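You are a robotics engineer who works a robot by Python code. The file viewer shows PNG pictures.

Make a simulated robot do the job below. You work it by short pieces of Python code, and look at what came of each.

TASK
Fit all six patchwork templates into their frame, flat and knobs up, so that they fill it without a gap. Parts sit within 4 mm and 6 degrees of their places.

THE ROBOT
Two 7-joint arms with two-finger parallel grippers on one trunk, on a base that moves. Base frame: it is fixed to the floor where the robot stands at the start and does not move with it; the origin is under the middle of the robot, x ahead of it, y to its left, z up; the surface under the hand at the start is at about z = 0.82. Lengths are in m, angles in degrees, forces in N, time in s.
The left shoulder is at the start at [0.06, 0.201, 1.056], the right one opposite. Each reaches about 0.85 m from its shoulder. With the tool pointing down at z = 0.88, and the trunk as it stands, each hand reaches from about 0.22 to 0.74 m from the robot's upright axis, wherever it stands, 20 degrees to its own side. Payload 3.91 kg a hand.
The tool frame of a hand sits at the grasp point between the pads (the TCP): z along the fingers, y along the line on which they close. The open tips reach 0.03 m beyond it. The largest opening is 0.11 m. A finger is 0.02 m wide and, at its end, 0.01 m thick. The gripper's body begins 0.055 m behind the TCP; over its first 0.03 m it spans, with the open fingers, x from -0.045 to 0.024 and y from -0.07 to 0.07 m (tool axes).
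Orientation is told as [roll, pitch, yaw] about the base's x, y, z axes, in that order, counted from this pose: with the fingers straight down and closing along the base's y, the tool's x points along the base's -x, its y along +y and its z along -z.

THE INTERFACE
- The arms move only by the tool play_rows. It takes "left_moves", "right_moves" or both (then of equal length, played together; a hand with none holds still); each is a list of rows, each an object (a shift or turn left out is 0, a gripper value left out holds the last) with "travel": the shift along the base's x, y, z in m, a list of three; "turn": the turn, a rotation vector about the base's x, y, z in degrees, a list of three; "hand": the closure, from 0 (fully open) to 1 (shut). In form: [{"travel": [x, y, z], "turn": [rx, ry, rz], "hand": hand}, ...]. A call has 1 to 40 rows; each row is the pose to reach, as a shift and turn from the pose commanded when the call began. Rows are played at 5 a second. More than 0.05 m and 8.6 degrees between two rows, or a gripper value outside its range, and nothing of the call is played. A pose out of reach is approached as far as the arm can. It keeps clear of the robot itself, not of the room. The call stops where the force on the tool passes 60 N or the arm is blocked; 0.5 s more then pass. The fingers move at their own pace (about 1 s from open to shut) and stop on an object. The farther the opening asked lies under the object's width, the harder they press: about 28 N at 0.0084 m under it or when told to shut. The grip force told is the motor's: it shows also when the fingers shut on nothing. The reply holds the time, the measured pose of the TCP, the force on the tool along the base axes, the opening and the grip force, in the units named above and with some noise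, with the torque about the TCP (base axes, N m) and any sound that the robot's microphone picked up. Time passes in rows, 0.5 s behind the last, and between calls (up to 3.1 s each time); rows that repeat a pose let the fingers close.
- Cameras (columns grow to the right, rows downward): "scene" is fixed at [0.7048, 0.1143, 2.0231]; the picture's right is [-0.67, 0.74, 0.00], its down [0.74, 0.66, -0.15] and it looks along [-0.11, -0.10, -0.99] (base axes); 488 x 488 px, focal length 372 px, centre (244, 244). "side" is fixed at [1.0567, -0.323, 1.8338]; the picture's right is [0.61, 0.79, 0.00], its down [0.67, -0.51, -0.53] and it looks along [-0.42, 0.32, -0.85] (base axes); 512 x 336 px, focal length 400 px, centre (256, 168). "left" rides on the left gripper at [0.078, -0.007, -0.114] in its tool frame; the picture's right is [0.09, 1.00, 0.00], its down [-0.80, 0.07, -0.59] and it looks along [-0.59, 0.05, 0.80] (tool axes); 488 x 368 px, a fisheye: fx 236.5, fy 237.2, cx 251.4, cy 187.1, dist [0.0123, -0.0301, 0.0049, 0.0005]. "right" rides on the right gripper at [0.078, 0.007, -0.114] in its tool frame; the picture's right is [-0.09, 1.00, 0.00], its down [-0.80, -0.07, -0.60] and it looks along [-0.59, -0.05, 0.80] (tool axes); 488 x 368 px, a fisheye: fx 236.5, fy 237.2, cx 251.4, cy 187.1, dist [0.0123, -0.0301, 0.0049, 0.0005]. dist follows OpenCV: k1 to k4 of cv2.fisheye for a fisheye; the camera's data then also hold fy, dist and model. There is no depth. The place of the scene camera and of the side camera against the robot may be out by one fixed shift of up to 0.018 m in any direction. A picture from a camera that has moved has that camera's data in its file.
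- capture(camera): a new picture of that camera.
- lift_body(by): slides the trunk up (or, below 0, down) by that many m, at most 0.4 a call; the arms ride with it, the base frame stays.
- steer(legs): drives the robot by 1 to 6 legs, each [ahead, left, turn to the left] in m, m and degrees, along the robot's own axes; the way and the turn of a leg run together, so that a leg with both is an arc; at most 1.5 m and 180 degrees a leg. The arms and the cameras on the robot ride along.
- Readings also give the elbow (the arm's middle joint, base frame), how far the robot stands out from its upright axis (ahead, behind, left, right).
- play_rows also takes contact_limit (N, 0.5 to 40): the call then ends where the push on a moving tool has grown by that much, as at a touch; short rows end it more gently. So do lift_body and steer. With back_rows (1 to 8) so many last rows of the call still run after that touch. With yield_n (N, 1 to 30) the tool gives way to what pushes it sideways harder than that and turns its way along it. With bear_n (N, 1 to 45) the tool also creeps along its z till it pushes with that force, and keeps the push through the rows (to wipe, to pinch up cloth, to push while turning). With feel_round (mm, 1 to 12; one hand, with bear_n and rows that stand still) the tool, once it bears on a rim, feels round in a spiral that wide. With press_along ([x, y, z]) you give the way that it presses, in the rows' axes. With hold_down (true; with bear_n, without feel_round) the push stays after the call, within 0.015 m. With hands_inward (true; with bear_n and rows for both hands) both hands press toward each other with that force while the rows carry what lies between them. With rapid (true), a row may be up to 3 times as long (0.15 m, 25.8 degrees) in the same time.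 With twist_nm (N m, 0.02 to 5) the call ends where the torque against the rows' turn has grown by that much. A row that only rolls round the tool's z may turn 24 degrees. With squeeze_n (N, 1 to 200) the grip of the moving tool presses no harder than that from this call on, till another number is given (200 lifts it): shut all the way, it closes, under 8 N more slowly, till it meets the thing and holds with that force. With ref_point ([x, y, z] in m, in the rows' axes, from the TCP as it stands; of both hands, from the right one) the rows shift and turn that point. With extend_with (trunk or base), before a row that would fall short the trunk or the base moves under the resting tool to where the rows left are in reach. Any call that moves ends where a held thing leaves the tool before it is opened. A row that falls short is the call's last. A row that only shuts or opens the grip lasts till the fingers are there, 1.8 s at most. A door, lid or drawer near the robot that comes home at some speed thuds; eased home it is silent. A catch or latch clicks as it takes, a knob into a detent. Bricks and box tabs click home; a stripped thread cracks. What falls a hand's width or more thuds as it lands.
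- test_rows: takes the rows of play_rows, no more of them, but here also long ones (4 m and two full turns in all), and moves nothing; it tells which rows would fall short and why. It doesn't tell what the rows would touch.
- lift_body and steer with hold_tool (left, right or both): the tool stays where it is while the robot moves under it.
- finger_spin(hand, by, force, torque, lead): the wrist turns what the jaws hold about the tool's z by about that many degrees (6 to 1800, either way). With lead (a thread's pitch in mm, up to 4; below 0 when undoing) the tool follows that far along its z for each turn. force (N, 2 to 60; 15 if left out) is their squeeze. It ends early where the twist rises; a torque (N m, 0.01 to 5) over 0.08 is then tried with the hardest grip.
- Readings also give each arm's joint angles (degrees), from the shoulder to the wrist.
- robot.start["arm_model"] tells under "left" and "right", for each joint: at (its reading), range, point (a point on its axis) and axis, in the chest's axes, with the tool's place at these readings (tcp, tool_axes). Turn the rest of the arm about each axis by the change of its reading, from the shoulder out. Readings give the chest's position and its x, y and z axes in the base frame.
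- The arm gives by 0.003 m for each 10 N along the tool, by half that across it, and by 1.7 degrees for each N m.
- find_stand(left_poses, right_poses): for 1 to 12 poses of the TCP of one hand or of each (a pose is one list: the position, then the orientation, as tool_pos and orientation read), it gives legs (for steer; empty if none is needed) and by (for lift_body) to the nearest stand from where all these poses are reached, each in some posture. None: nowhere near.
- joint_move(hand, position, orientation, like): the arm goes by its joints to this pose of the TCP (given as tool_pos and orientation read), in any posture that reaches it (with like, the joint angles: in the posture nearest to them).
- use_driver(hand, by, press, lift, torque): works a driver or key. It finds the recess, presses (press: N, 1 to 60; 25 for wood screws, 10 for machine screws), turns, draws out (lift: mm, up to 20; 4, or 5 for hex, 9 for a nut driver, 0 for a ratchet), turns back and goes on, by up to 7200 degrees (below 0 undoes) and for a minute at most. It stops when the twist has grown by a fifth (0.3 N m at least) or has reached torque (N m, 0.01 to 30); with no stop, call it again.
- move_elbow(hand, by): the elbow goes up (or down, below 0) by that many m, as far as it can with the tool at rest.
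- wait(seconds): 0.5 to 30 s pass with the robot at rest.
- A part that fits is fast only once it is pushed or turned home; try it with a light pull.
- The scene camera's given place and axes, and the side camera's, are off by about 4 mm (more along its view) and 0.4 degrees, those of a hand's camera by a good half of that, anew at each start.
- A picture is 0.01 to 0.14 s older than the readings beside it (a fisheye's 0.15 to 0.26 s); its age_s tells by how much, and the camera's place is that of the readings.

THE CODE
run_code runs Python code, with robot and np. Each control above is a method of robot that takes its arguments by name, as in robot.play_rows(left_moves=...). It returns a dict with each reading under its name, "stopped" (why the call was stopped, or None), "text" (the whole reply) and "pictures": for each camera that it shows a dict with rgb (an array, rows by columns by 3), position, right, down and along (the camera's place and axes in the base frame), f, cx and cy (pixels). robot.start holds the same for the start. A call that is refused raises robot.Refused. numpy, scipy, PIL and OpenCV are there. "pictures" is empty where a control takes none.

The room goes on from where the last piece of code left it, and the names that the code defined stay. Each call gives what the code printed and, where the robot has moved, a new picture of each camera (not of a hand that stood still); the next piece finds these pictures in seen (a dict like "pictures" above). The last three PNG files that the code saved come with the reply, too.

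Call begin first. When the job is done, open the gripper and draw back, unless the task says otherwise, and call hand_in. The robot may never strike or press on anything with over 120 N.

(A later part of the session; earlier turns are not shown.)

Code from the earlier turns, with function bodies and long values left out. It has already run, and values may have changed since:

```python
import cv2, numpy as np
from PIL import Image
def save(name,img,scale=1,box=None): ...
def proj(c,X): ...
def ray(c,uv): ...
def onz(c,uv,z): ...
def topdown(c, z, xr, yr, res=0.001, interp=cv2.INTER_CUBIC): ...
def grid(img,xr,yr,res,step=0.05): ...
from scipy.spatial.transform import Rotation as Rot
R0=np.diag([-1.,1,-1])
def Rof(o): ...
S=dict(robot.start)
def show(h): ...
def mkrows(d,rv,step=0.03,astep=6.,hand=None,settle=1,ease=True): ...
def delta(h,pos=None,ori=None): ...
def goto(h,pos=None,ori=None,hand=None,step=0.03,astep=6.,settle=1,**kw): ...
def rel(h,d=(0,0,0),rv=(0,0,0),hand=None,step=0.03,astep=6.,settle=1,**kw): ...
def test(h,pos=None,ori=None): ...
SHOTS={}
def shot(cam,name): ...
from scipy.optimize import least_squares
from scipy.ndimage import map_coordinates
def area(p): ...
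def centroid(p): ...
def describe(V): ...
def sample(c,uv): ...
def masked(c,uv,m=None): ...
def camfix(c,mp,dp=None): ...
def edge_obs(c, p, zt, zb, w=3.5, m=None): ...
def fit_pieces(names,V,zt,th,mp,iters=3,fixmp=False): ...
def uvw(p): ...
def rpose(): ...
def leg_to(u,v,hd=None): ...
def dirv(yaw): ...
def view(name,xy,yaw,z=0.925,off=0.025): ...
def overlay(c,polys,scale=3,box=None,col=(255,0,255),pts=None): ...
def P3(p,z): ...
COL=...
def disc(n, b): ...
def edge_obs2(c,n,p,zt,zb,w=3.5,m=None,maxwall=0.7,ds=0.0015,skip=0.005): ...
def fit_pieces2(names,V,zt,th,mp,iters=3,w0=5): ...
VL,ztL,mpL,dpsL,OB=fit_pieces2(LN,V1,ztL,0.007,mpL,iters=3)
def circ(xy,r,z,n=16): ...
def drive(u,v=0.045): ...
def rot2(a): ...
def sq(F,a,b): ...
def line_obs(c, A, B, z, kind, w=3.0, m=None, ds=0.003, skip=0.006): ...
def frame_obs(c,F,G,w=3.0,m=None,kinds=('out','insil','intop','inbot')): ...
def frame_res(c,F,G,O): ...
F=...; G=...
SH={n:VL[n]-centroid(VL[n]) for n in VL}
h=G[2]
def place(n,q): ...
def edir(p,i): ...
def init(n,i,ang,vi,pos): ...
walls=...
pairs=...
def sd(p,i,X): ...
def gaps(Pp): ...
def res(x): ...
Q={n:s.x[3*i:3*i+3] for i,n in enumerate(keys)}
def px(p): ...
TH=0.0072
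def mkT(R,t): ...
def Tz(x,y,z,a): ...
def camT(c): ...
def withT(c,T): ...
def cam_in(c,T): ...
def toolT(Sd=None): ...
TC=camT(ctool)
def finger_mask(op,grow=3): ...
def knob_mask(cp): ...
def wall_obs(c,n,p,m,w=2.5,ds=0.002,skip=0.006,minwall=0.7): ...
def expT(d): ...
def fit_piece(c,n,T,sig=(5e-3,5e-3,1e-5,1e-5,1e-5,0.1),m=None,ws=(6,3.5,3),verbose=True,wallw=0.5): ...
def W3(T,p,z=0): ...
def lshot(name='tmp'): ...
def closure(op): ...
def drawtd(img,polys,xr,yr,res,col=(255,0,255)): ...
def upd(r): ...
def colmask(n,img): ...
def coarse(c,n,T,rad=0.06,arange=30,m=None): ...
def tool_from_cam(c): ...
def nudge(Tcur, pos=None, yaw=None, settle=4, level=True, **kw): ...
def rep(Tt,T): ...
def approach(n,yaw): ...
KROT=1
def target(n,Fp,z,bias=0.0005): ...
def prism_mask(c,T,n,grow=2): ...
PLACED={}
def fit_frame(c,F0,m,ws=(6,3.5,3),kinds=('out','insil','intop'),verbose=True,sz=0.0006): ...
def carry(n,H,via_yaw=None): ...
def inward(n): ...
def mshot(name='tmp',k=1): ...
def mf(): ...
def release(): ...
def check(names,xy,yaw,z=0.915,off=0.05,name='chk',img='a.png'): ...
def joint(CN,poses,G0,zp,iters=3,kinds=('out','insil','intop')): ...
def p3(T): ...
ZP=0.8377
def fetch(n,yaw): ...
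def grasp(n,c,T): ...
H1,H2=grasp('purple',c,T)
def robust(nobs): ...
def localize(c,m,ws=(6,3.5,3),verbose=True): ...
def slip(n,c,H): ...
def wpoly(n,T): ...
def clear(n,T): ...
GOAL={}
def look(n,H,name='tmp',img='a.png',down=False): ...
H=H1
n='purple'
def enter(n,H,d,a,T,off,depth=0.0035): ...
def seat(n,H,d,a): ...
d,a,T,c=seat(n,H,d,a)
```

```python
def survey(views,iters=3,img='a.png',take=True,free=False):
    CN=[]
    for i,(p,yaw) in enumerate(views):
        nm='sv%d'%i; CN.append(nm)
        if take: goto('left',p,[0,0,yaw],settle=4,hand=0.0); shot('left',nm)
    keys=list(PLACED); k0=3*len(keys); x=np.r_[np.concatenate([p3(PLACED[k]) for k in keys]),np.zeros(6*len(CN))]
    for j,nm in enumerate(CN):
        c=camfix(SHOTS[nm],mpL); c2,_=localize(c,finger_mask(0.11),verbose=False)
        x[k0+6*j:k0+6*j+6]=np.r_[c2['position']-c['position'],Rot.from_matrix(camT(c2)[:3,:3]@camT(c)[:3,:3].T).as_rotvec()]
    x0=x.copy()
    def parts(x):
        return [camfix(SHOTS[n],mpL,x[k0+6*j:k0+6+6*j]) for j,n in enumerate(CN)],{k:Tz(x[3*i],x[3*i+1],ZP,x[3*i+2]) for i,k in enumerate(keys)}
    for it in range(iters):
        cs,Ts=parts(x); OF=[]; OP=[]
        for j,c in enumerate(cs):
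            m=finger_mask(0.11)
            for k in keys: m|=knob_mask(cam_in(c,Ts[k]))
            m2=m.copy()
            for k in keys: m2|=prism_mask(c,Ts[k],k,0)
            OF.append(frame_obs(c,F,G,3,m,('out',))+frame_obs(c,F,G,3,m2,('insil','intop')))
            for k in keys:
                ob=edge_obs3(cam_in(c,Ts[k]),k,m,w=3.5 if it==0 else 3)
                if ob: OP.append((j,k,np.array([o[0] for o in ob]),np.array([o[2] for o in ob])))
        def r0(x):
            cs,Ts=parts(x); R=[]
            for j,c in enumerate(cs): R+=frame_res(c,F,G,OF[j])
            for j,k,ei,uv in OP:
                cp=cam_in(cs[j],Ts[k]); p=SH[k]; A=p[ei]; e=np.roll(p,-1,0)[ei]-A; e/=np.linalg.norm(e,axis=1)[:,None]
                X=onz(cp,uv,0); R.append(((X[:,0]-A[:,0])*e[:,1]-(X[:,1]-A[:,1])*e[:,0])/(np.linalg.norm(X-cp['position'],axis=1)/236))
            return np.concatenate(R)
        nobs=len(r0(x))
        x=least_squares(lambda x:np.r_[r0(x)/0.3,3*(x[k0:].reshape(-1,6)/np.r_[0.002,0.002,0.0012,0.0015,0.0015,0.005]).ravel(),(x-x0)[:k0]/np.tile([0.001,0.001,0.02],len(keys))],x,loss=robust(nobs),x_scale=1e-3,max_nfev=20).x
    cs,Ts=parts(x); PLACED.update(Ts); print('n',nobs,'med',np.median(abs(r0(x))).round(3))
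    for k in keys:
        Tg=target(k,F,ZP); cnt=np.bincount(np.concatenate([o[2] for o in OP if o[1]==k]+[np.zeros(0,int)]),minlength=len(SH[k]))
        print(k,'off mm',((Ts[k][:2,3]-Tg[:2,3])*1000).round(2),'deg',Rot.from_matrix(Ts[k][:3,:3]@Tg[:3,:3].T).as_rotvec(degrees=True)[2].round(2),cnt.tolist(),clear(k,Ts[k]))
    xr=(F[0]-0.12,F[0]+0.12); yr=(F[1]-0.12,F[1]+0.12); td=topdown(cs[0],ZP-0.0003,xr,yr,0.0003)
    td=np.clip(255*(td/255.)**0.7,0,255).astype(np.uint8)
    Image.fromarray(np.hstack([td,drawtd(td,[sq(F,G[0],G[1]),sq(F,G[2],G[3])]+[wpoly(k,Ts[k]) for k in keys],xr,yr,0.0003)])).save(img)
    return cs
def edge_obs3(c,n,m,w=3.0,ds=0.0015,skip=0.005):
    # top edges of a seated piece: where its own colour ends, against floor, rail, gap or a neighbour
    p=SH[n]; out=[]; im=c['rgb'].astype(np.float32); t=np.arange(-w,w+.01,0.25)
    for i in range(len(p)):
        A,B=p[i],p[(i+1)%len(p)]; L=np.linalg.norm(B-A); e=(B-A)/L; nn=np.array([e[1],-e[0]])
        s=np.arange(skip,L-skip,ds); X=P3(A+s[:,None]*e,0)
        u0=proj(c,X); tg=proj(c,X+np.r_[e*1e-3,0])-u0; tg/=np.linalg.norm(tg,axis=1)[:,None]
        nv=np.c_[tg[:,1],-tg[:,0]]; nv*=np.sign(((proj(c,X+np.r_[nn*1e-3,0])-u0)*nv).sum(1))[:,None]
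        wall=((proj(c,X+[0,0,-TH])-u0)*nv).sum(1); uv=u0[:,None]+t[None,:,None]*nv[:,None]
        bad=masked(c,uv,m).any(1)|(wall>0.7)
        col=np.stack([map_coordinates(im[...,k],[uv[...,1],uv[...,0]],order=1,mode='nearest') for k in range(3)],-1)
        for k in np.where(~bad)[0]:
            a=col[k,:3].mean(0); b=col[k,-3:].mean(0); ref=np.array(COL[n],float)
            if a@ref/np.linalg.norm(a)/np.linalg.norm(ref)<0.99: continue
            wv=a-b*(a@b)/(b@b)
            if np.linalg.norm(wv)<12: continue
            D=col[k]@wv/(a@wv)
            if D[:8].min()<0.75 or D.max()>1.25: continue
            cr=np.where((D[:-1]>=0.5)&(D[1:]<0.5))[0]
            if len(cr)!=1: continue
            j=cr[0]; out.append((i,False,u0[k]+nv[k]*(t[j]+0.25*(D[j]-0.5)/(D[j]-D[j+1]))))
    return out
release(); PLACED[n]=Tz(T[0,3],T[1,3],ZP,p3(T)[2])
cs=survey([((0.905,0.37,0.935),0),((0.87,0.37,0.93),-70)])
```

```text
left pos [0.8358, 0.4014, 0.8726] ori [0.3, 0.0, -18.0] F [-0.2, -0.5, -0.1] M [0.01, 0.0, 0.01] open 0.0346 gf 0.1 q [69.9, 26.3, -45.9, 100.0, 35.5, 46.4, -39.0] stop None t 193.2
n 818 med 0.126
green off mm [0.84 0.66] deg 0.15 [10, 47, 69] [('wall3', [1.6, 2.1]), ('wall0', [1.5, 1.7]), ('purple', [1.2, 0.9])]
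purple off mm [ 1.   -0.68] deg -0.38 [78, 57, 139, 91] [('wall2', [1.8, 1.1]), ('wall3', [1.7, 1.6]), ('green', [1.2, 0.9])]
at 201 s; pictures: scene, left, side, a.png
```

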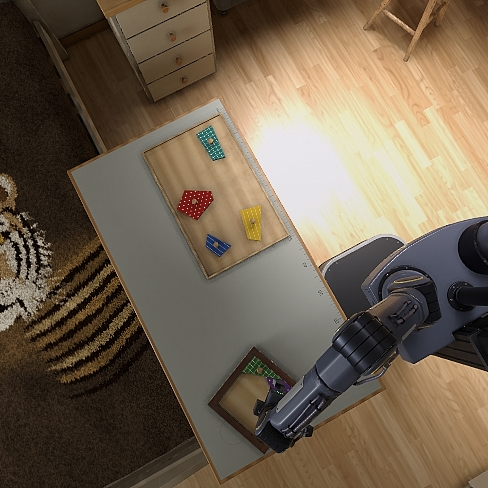

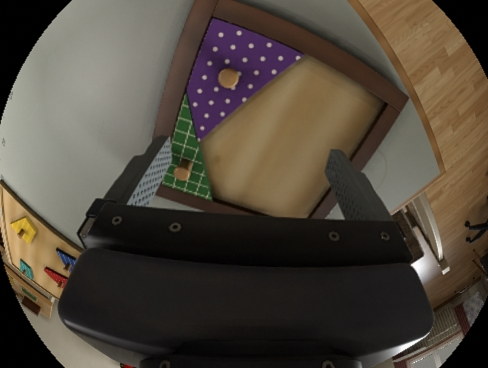

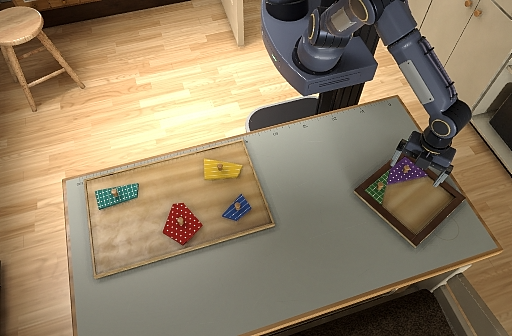

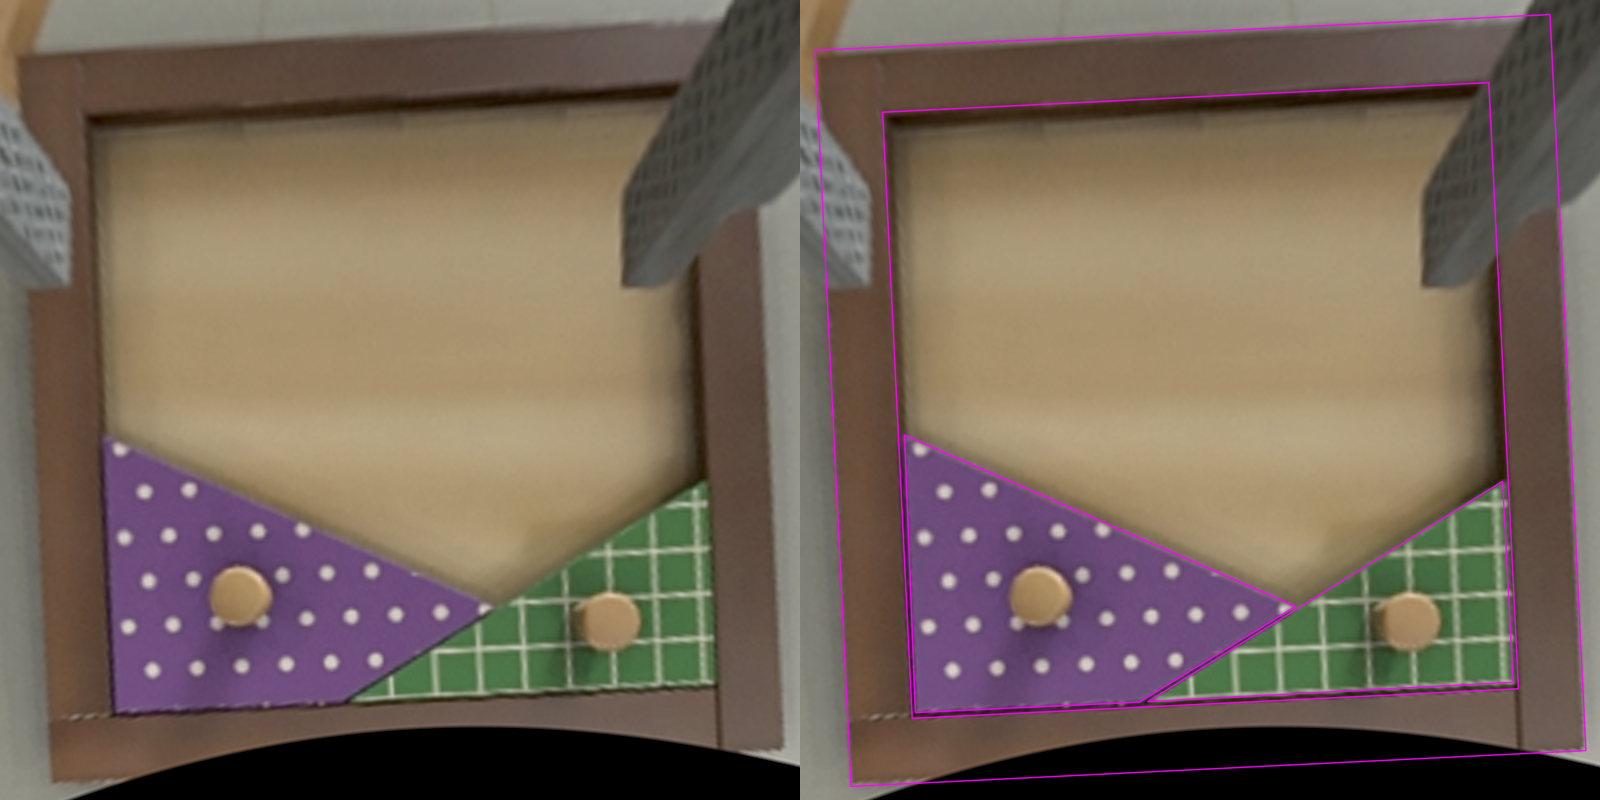

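```python
ims=[]
for j,nm in enumerate(['sv0','sv1']):
    c0=camfix(SHOTS[nm],mpL); c2,pts=localize(c0,finger_mask(0.11))
    print('survey cam corr',((cs[j]['position']-c0['position'])*1000).round(2))
    cb=dict(cs[j]); cb['rgb']=np.clip(255*(cb['rgb']/255.)**0.7,0,255).astype(np.uint8)
    ims.append(overlay(cb,[P3(sq(F,G[0],G[1]),G[4]),P3(sq(F,G[2],G[3]),G[4])],4,(100,0,420,215),pts=pts))
Image.fromarray(ims[0]).save('a.png'); Image.fromarray(ims[1]).save('b.png')
```

```text
cam corr mm [-0.07  0.79 -0.59] deg [ 0.02 -0.03 -0.04] [('out', 0, 36, -0.25), ('out', 1, 32, -0.15), ('out', 2, 46, 0.03), ('intop', 0, 20, 0.37), ('intop', 1, 54, 0.1), ('intop', 2, 6, 0.06)] [('green', [34, 77, 67], 0.3), ('purple', [39, 29, 78, 48], 0.08)]
survey cam corr [ 0.02  0.56 -0.53]
 cam corr mm [ 0.39  0.38 -0.14] deg [ 0.05 -0.05 -0.19] [('out', 1, 15, -0.3), ('out', 2, 52, 0.06), ('out', 3, 38, -0.16), ('intop', 1, 27, -0.27)] [('green', [33, 0, 25], 0.36), ('purple', [39, 18, 78, 49], 0.1)]
survey cam corr [0.32 0.25 0.05]
at 201 s; pictures: a.png, b.png
```

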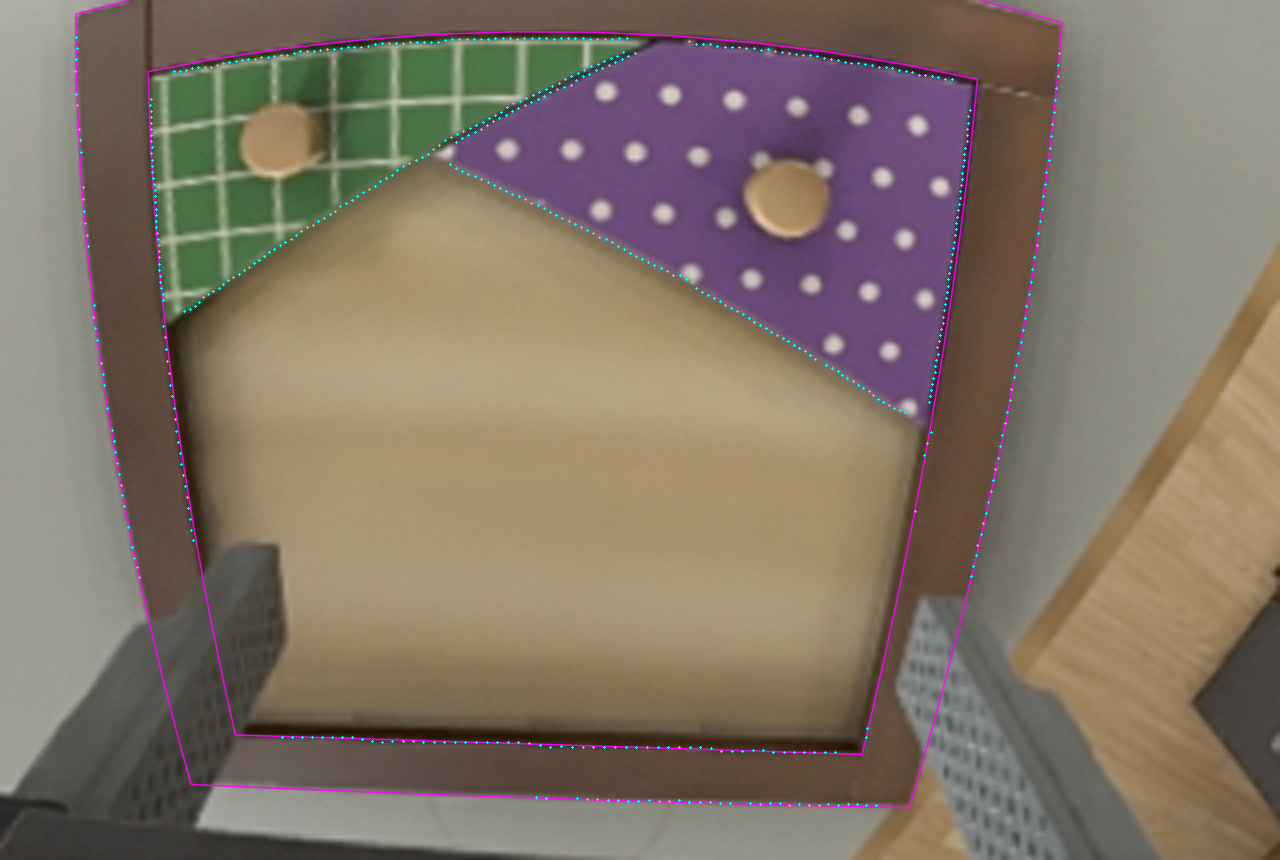

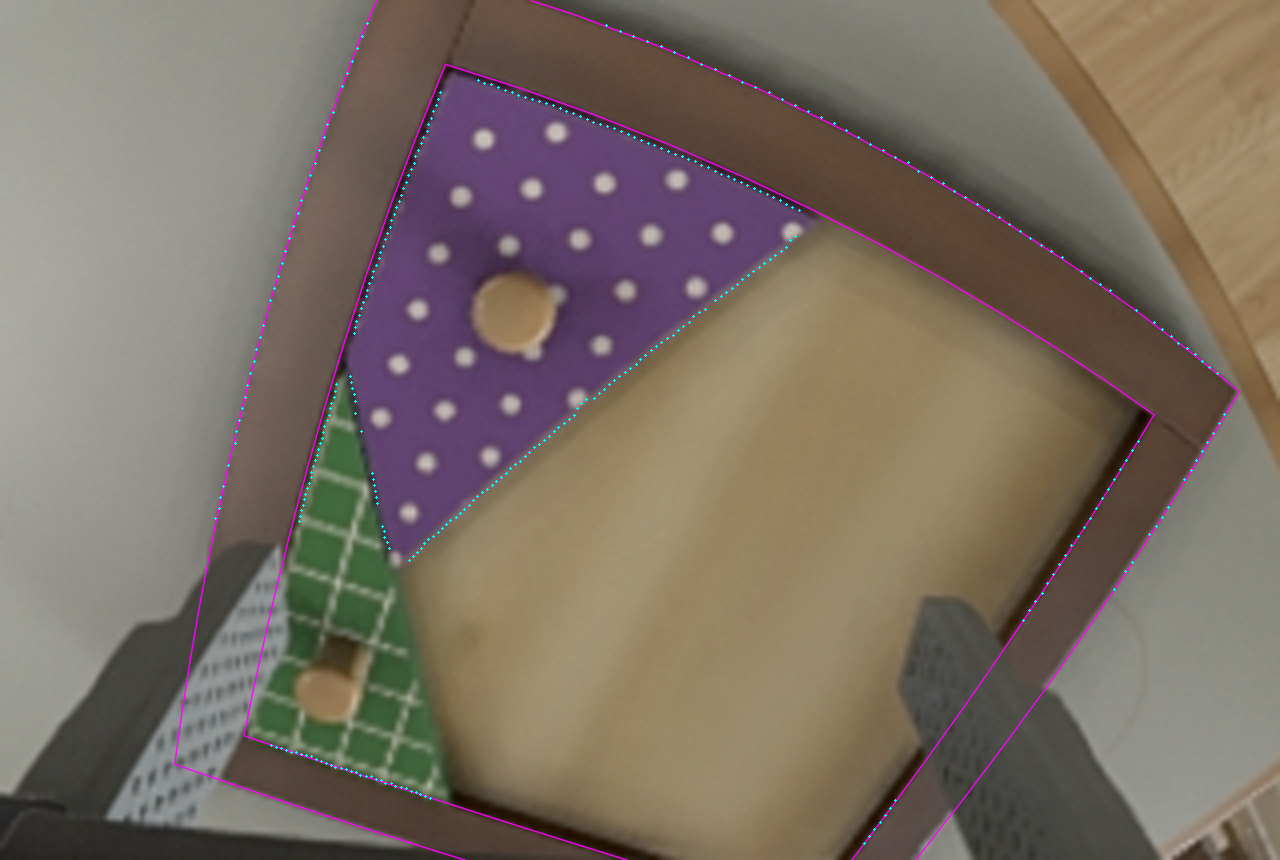

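```python
n='yellow'
c,T,ob=fetch(n,-110)
```

```text
drive None [   0.1492    0.2932 -110.4   ] [0.326 0.04 ]
every row is in reach
left pos [0.5015, -0.0211, 0.9203] ori [-0.2, 0.2, -110.3] F [-0.8, -0.4, -0.4] M [0.0, 0.0, 0.0] open 0.0398 gf 0.0 q [41.3, -3.0, -17.8, 130.7, -19.0, 36.5, -45.5] stop None t 210.7
 coarse yellow score 0.77 shift mm 1.0 -0.0 deg 0.0
 fit yellow d mm [-0.51  0.84  0.  ] deg [-0.   -0.    0.22] edges [(0, 52, '', 0.12), (1, 22, '', -0.02), (2, 37, '', 0.32), (3, 7, '', -0.63)]
 coarse yellow score 0.73 shift mm 1.0 -1.0 deg 0.0
 fit yellow d mm [-0.62 -0.1   0.  ] deg [ 0.   -0.   -0.02] edges [(0, 29, 'w', 0.36), (1, 19, '', -0.04), (2, 29, '', 0.14), (3, 8, '', -0.38)]
 piece in tool mm [-1.09  1.48 63.1 ] tool [ 0.5007 -0.0192  0.8978] [ 3.0000e-02 -2.2000e-01 -1.0986e+02]
 fit yellow d mm [-0.12  0.83 -0.  ] deg [ 0.   -0.   -0.17] edges [(0, 24, 'w', 0.15), (1, 18, '', -0.17), (2, 12, '', 0.08), (3, 10, '', -0.21)]
 piece in tool mm [ 1.34 -1.57 35.65] tool [ 0.5026 -0.0218  0.8704] [-4.0000e-02 -1.9000e-01 -1.1006e+02]
left pos [0.503, -0.0224, 0.8691] ori [0.0, -0.3, -110.1] F [0.2, 0.1, -0.2] M [0.01, 0.0, -0.01] open 0.0398 gf 0.0 q [43.4, 7.5, -19.6, 132.2, -16.3, 23.6, -48.1] stop None t 214.8
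at 215 s; pictures: scene, right, left, side, a.png
```

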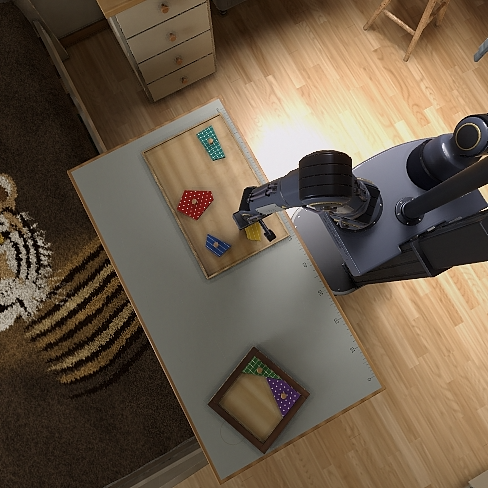

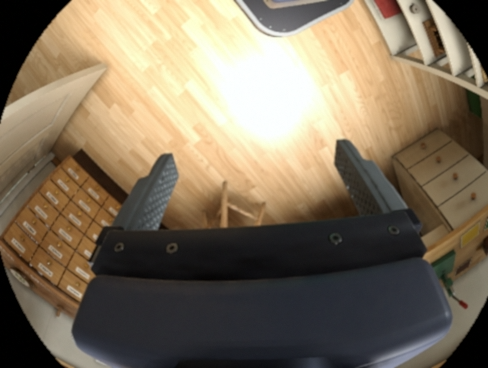

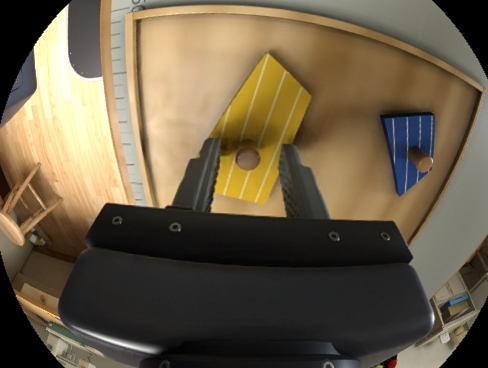

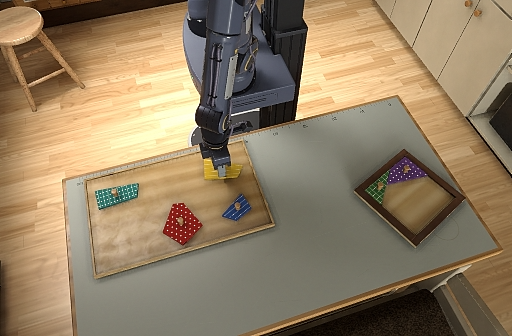

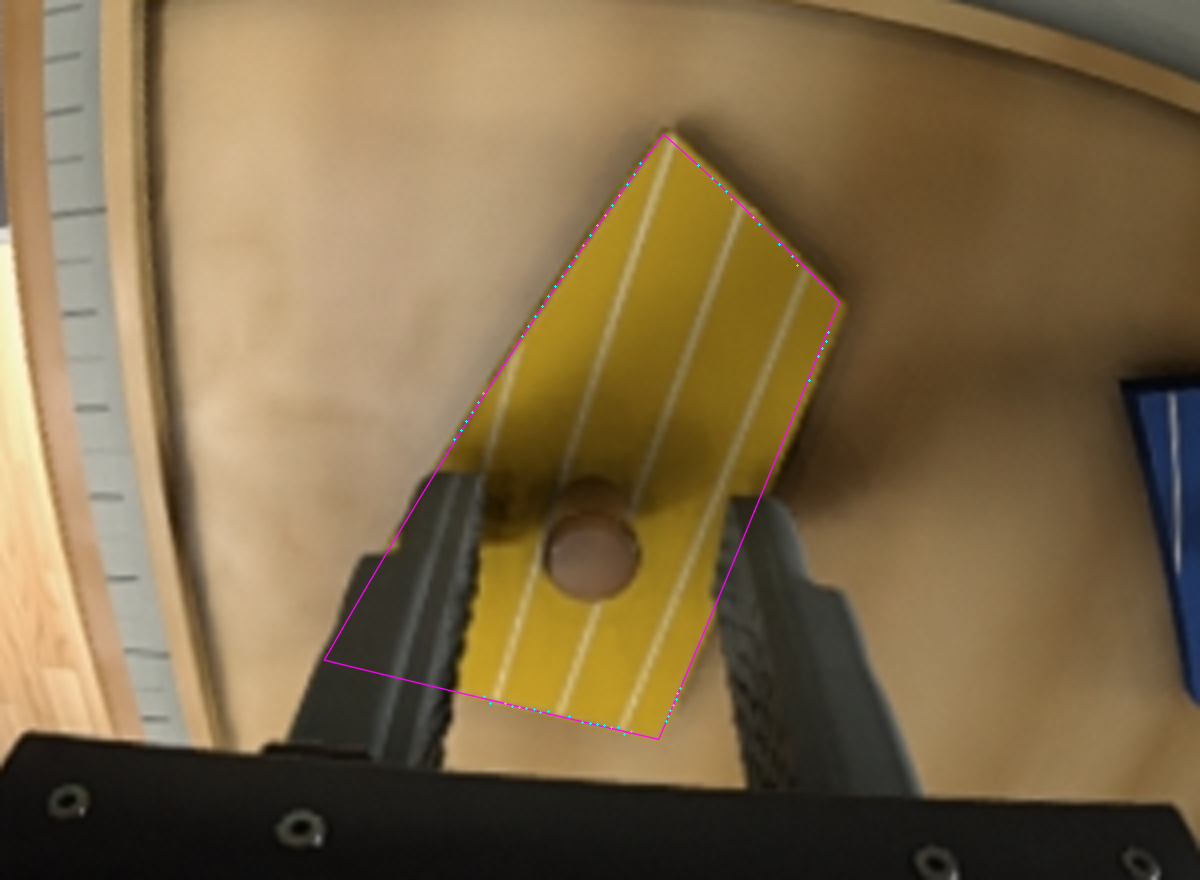

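```python
cuts=[[('teal',3,1),('red',3,1),('yellow',0,-1)],[('yellow',3,1),('red',4,1),('purple',2,-1)],[('purple',1,1),('red',0,1),('blue',1,1),('green',1,-1)],[('red',1,1),('blue',0,-1)],[('blue',3,1),('red',2,1),('teal',0,-1)]]
Pp={k:place(k,Q[k]) for k in Q}; gI=0.00133; gW=0.00155; lines={}
for cut in cuts:
    pts=[]; 
    for k,i,sg in cut:
        A,B=Pp[k][i],Pp[k][(i+1)%len(Pp[k])]; e=(B-A)/np.linalg.norm(B-A); nn=np.array([e[1],-e[0]])
        pts.append(np.linspace(A,B,int(np.linalg.norm(B-A)*(250 if k=='yellow' else 1000)))+nn*gI/2)
    pts=np.concatenate(pts); m0=pts.mean(0); nv=np.linalg.svd(pts-m0)[2][1]
    for k,i,sg in cut:
        A,B=Pp[k][i],Pp[k][(i+1)%len(Pp[k])]; e=(B-A); nn=nv*np.sign(nv@[e[1],-e[0]]); lines[k,i]=(nn,nn@m0-gI/2)
for k,i,w in walls: lines[k,i]=(np.array([(0,-1),(1,0),(0,1),(-1,0)][w],float),h-gW)
SH0=dict(SH)
for k in Q:
    m_=len(Pp[k]); p=np.array([np.linalg.solve([lines[k,(i-1)%m_][0],lines[k,i][0]],[lines[k,(i-1)%m_][1],lines[k,i][1]]) for i in range(m_)])
    new=(p-Q[k][:2])@rot2(Q[k][2]); print(k,(np.linalg.norm(new-SH[k],axis=1)*1000).round(2)); SH[k]=new
describe(SH)
H1,H2=grasp(n,c,T)
```

```text
teal [0.09 0.01 0.22 0.14]
yellow [0.26 0.08 0.28 0.98]
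purple [0.52 0.14 0.18 0.11]
green [0.23 0.18 0.04]
blue [0.11 0.04 0.08 0.14]
red [0.49 0.24 0.1  0.13 0.15]
teal L [121.3  60.8 106.9  43.2] ang [ 82.1  80.7  90.  107.2] area 5846 c [-0.     -0.0001]
green L [ 60.7 125.5 109.8] ang [90.  61.1 28.9] area 3332 c [-0.0001 -0.    ]
yellow L [118.1  71.   95.   40.3] ang [ 81.   72.8  90.  116.1] area 5723 c [0.0001 0.0001]
blue L [85.4 42.6 54.9 52.9] ang [ 70.7  71.1 118.9  99.3] area 3156 c [ 0. -0.]
red L [28.1 86.3 67.4 74.2 87.8] ang [124.9 108.9 109.3  97.9  99. ] area 7698 c [-0.  0.]
purple L [ 66.8  54.8 127.8  82.8] ang [ 90.  151.1  55.1  63.9] area 5637 c [ 0.0001 -0.0001]
side 0.1771767024305125
 fit yellow d mm [-0.08 -0.01 -0.08] deg [-0.    0.   -0.05] edges [(0, 26, 'w', -0.13), (1, 19, '', 0.09), (2, 12, '', -0.05), (3, 6, '', 0.02)]
left pos [0.5022, -0.0204, 0.8678] ori [-0.1, -0.2, -110.1] F [0.0, 1.5, 1.3] M [-0.01, 0.0, -0.03] open 0.0145 gf 18.0 q [43.4, 7.7, -19.6, 132.5, -16.3, 23.2, -48.2] stop None t 218.2
 fit yellow d mm [ 0.12  0.42 -0.27] deg [-0.    0.   -0.16] edges [(0, 44, 'w', -0.18), (1, 6, '', 0.06), (2, 12, '', -0.27), (3, 5, '', 1.18)]
 piece in tool mm [ 1.34  0.37 32.68] tool [ 0.5009 -0.0208  0.8671] [-8.0000e-02 -1.6000e-01 -1.1001e+02]
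left pos [0.502, -0.0205, 0.9291] ori [0.0, -0.3, -110.1] F [-1.7, -0.8, -0.4] M [-0.01, 0.01, 0.01] open 0.0145 gf 18.2 q [40.3, -4.8, -18.1, 130.4, -19.0, 38.3, -45.1] stop None t 221.5
 fit yellow d mm [-0.23 -0.35 -0.26] deg [0.04 0.29 0.05] edges [(0, 43, 'w', -0.02), (1, 6, '', -0.03), (2, 22, '', 0.1), (3, 11, '', 0.01)]
 piece in tool mm [ 0.94  0.28 32.94] tool [ 0.5018 -0.0194  0.9293] [-4.0000e-02 -9.0000e-02 -1.0998e+02]
 tilt [ 0.1   0.23 -0.04]
at 222 s; pictures: scene, left, side, a.png
```

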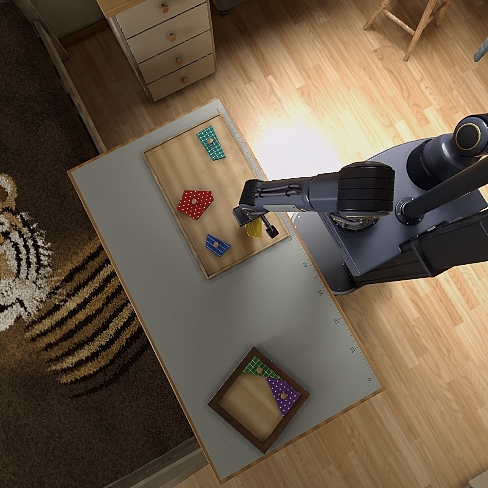

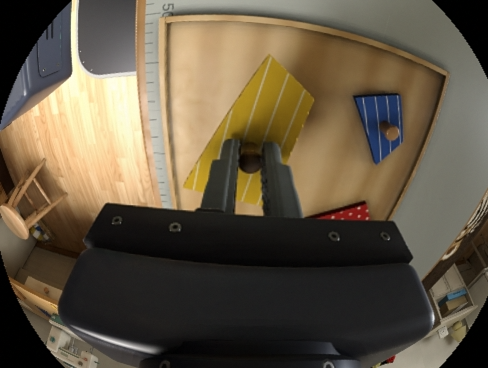

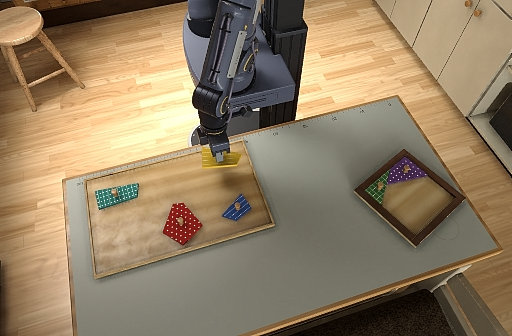

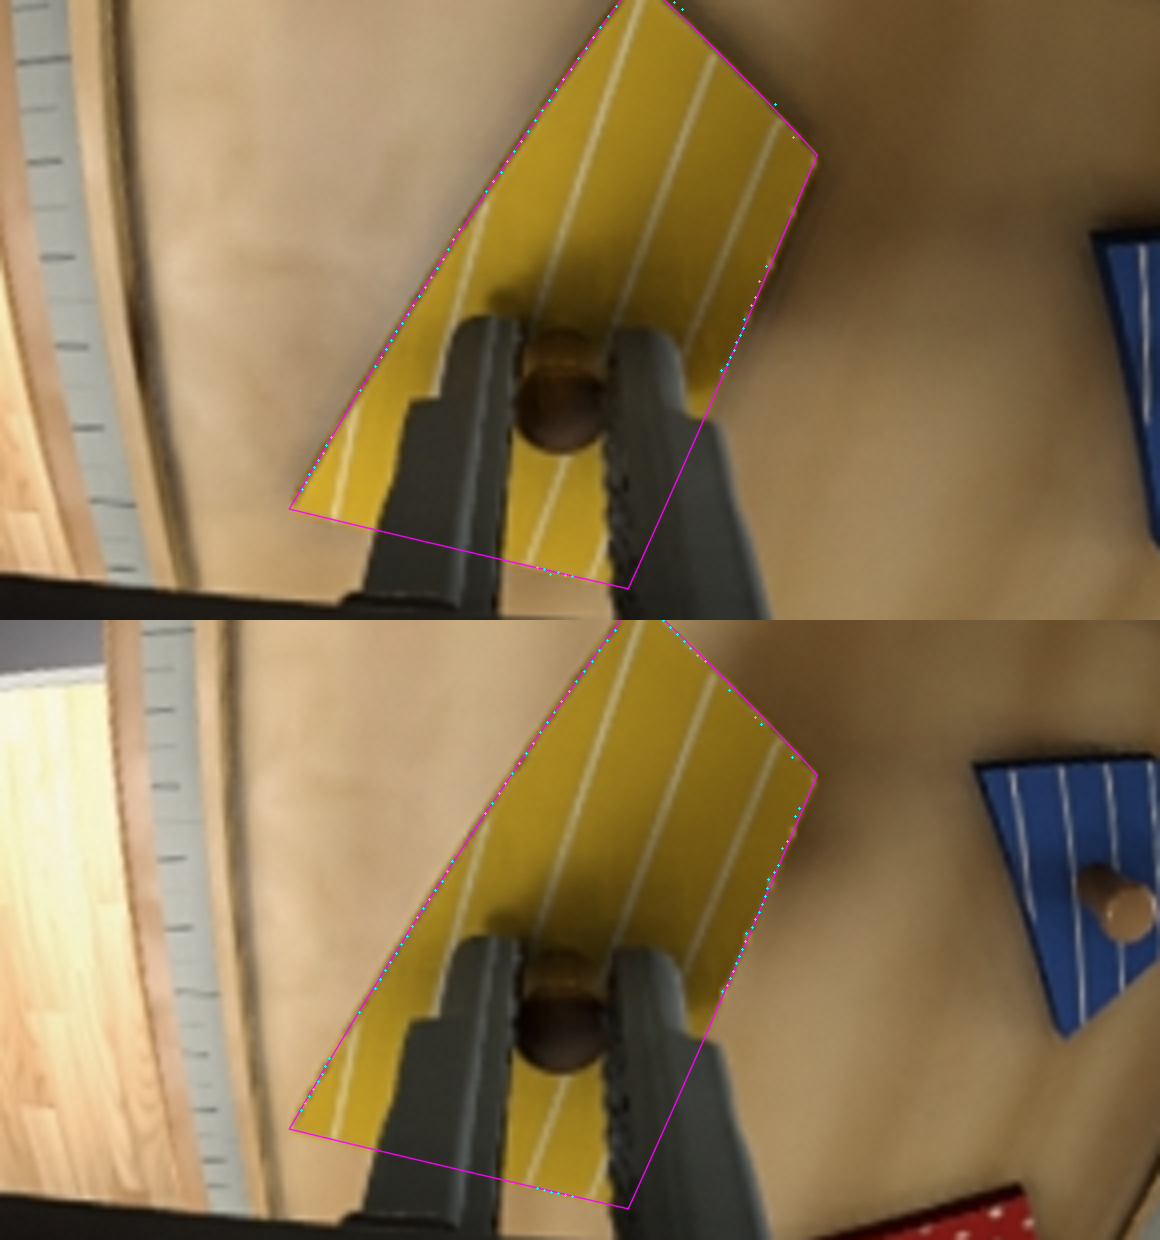

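```python
def carry(n,H,refine=True):
    def tt(H):
        Tt=target(n,F,G[4]+TH+0.025)@np.linalg.inv(H)@np.linalg.inv(TC); return Tt,Rot.from_matrix(Tt[:3,:3]@R0).as_euler('xyz',degrees=True)
    Tt,o=tt(H); print('target tool',Tt[:3,3].round(4),o.round(2))
    goto('left',[0.64,-0.05,0.95],[0,0,o[2]],step=0.025)
    drive(0.62)
    goto('left',[0.71,0.30,0.93],[0,0,o[2]],settle=4)
    c=lshot(n+'_mat'); slip(n,c,H); T,ob=fit_piece(c,n,camT(c)@H,sig=(2e-3,2e-3,0.7e-3,1e-3,1e-3,0.03),ws=(3.5,3))
    Image.fromarray(overlay(c,[W3(T,SH[n])],5,(130,30,380,215),pts=[q[2] for q in ob])).save('b.png')
    Hm=np.linalg.inv(camT(c))@T
    t=test('left',np.r_[Tt[:2,3],0.94],o); print(t)
    if 'every row' not in t: return Hm
    goto('left',np.r_[Tt[:2,3],0.94],o,step=0.025)
    goto('left',Tt[:3,3],o,step=0.01,settle=4); show('left')
    return Hm
H=H1; Hm=carry(n,H)
print(clear(n,target(n,F,ZP)))
d,a,T,c=look(n,H)
```

```text
target tool [0.9358 0.4202 0.9019] [-0.08 -0.16 14.27]
drive None [   0.2525    0.574  -110.1   ] [0.626 0.042]
 slip px [-0.  0.] deg -0.0 corr 0.97
 fit yellow d mm [-0.32 -0.04  0.69] deg [-0.    0.   -0.14] edges [(0, 47, 'w', 0.0), (1, 7, '', 0.92), (2, 25, '', 0.01), (3, 21, '', 0.01)]
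every row is in reach
left pos [0.9347, 0.4207, 0.9024] ori [-0.3, -0.2, 14.4] F [0.9, -0.8, -0.5] M [0.01, -0.02, -0.01] open 0.0145 gf 18.3 q [86.8, 32.2, -35.0, 76.3, 30.6, 60.0, -1.8] stop None t 236.0
[('wall1', [0.9, 0.9]), ('wall2', [0.9, 0.9]), ('purple', [0.6, 0.9])]
 cam corr mm [-0.79  0.14 -1.68] deg [0.02 0.01 0.08] [('out', 0, 10, -0.24), ('out', 2, 39, -0.09), ('intop', 0, 37, 0.33), ('intop', 1, 35, -0.05)] [('purple', [0, 0, 33, 45], 0.17)]
 slip px [ 0.01 -0.02] deg -0.0 corr 0.97
 to go mm [  0.12   0.29 -31.61] deg [ 0.17  0.18 -0.25] bottom over rim mm 25.1 gaps [('wall1', [0.8, 1.1]), ('wall2', [1.0, 1.4]), ('purple', [0.6, 1.1])]
at 236 s; pictures: scene, right, left, side, b.png, a.png
```

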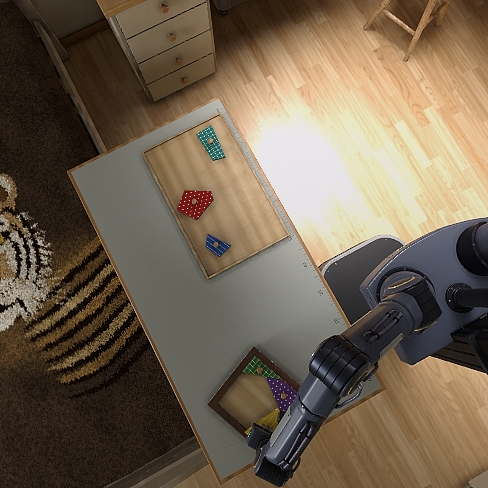

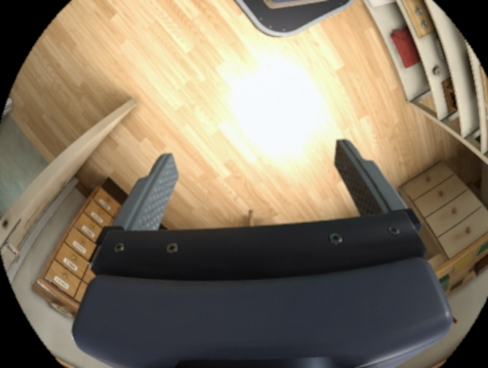

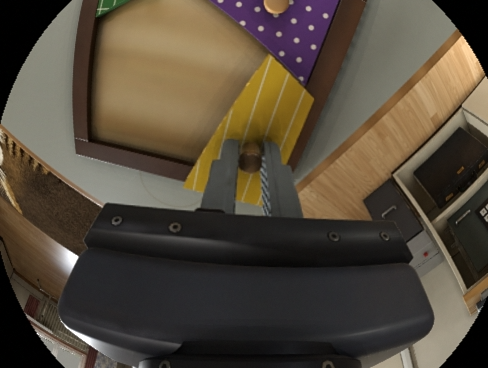

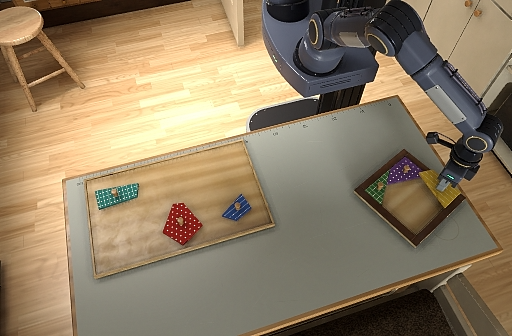

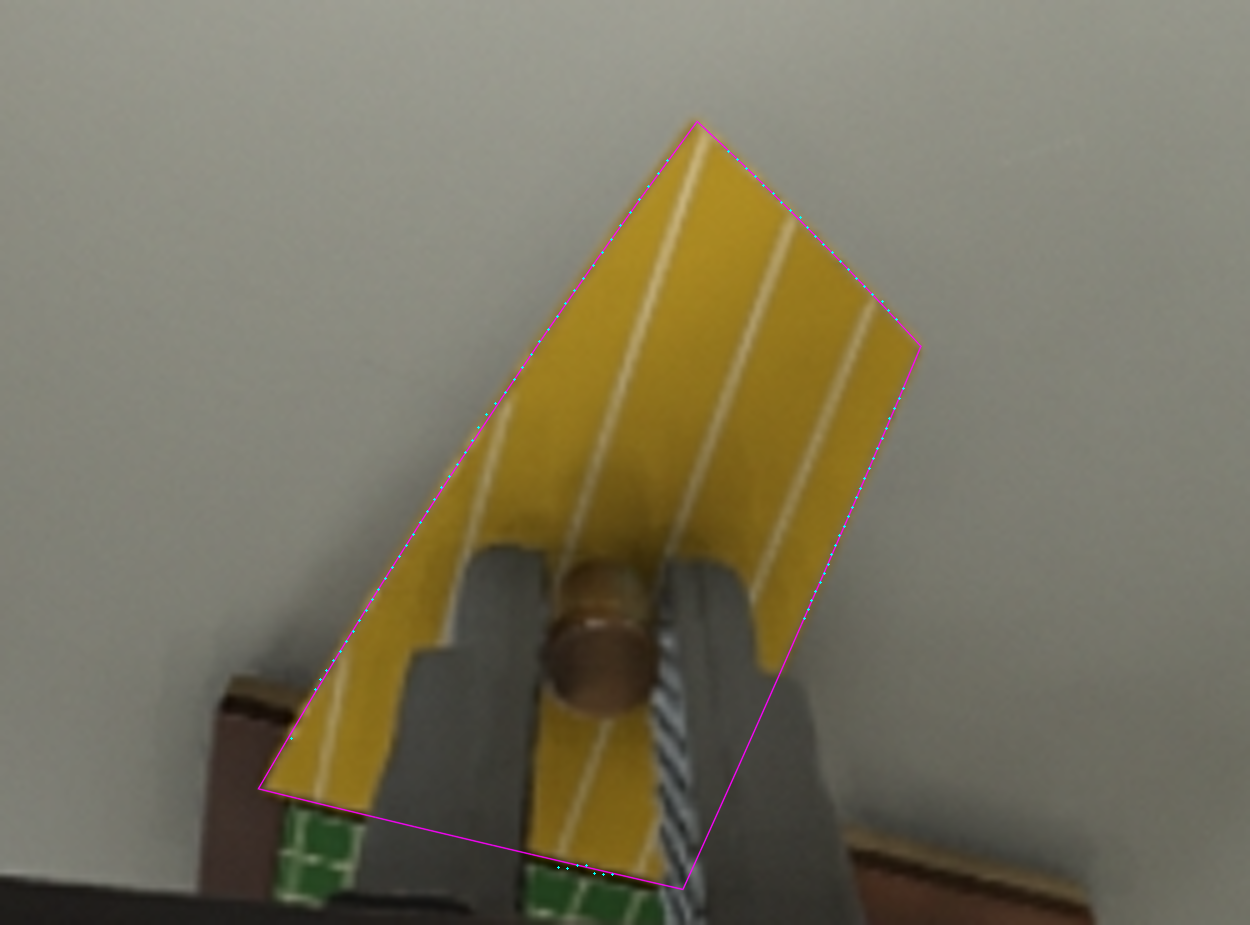

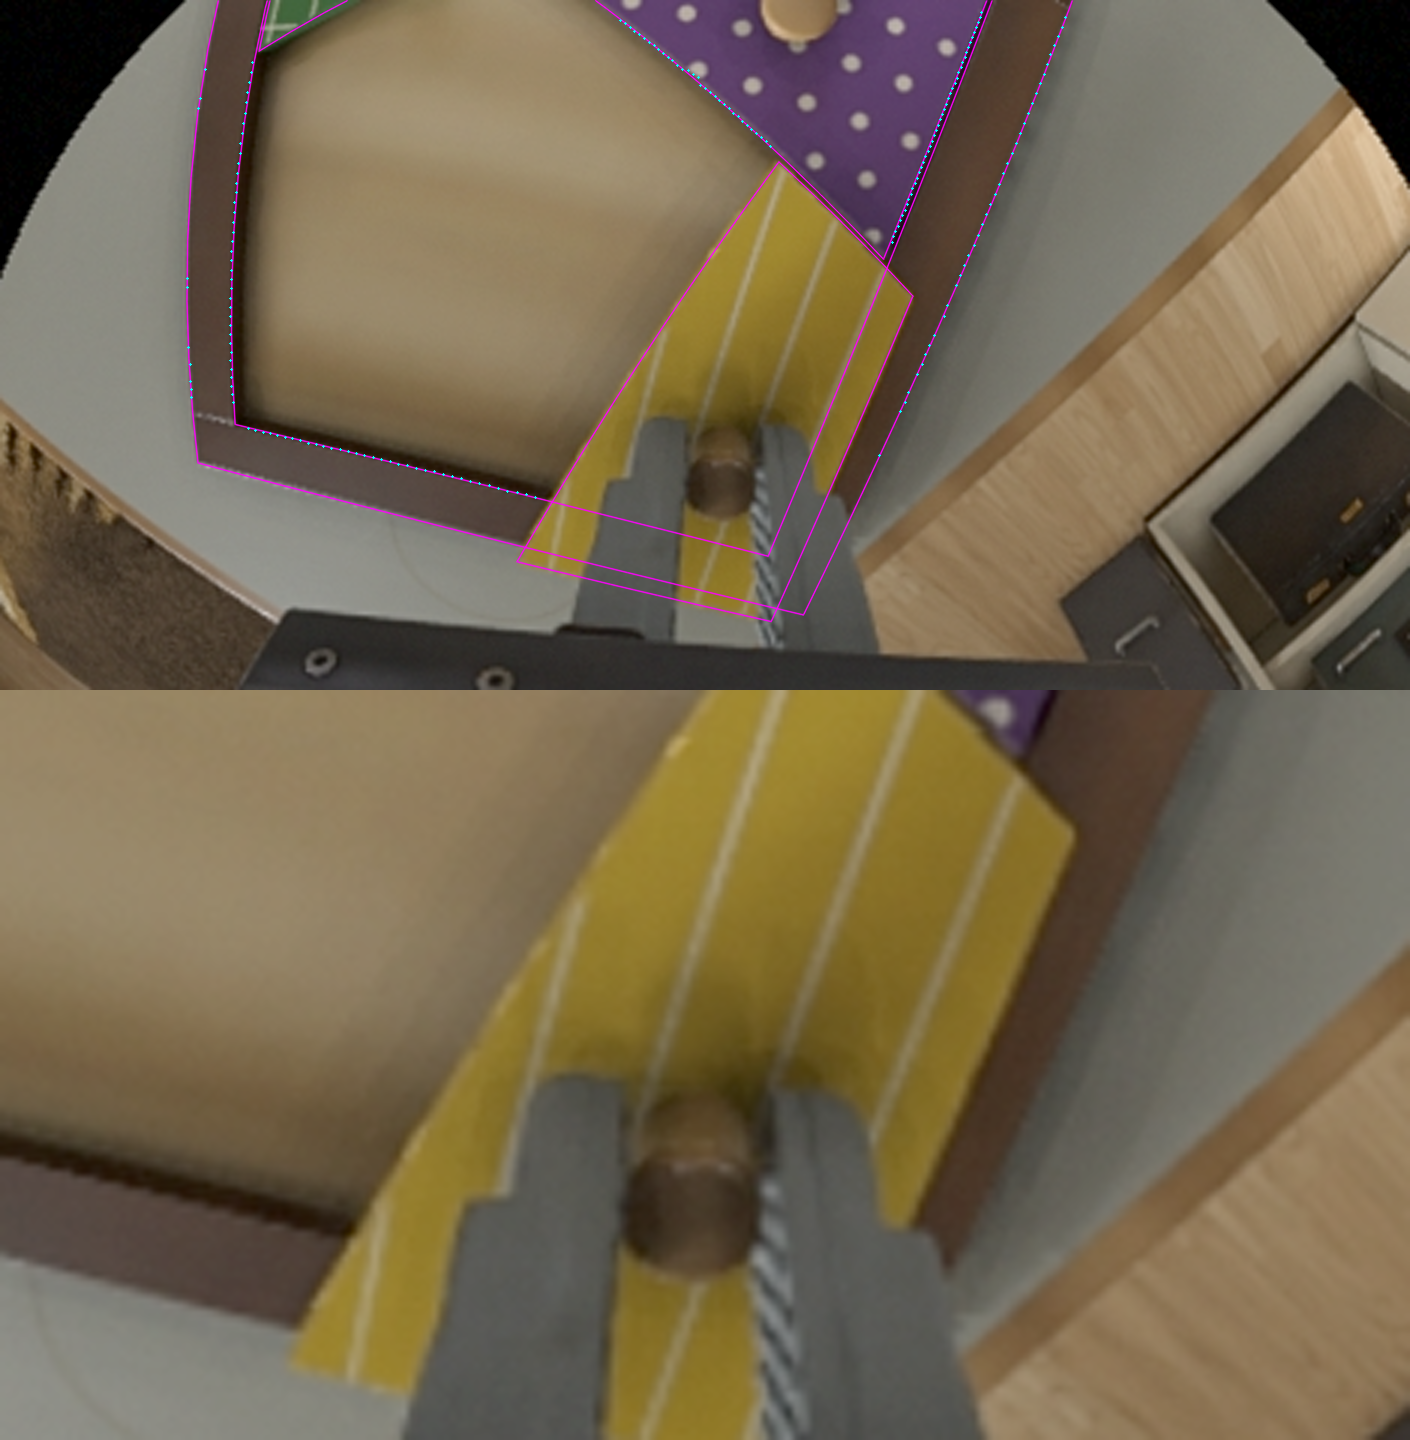

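```python
def midT(A,B): return mkT(Rot.from_matrix([A[:3,:3],B[:3,:3]]).mean().as_matrix(),(A[:3,3]+B[:3,3])/2)
H=midT(H1,Hm)
d,a,T,c=enter(n,H,d,a,T,np.array([-0.001,-0.006]))
```

```text
cam corr mm [-0.37 -1.08 -0.85] deg [0.01 0.   0.1 ] [('out', 0, 14, -0.31), ('out', 2, 39, -0.09), ('intop', 0, 38, 0.37), ('intop', 1, 32, -0.01)] [('purple', [0, 0, 28, 45], 0.18)]
 slip px [-0.01 -0.  ] deg -0.0 corr 0.97
 to go mm [ 0.68  5.68 -9.7 ] deg [-0.24 -0.26  0.37] bottom over rim mm 3.2 gaps [('wall1', [2.1, 1.7]), ('wall2', [6.8, 6.2]), ('purple', [2.3, 2.3])]
[0.01, -0.05, -0.4]
 cam corr mm [ 0.25 -0.14 -0.94] deg [0.02 0.02 0.02] [('out', 0, 29, -0.26), ('out', 2, 51, -0.11), ('intop', 0, 38, 0.53), ('intop', 1, 32, 0.19)] [('purple', [0, 0, 27, 45], 0.19)]
 slip px [ 0. -0.] deg -0.01 corr 0.97
 to go mm [ 1.14  5.93 -2.88] deg [ 0.18  0.1  -0.09] bottom over rim mm -3.6 gaps [('wall1', [2.2, 2.4]), ('wall2', [6.7, 6.8]), ('purple', [2.0, 2.3])]
at 241 s; pictures: scene, left, side, a.png
```

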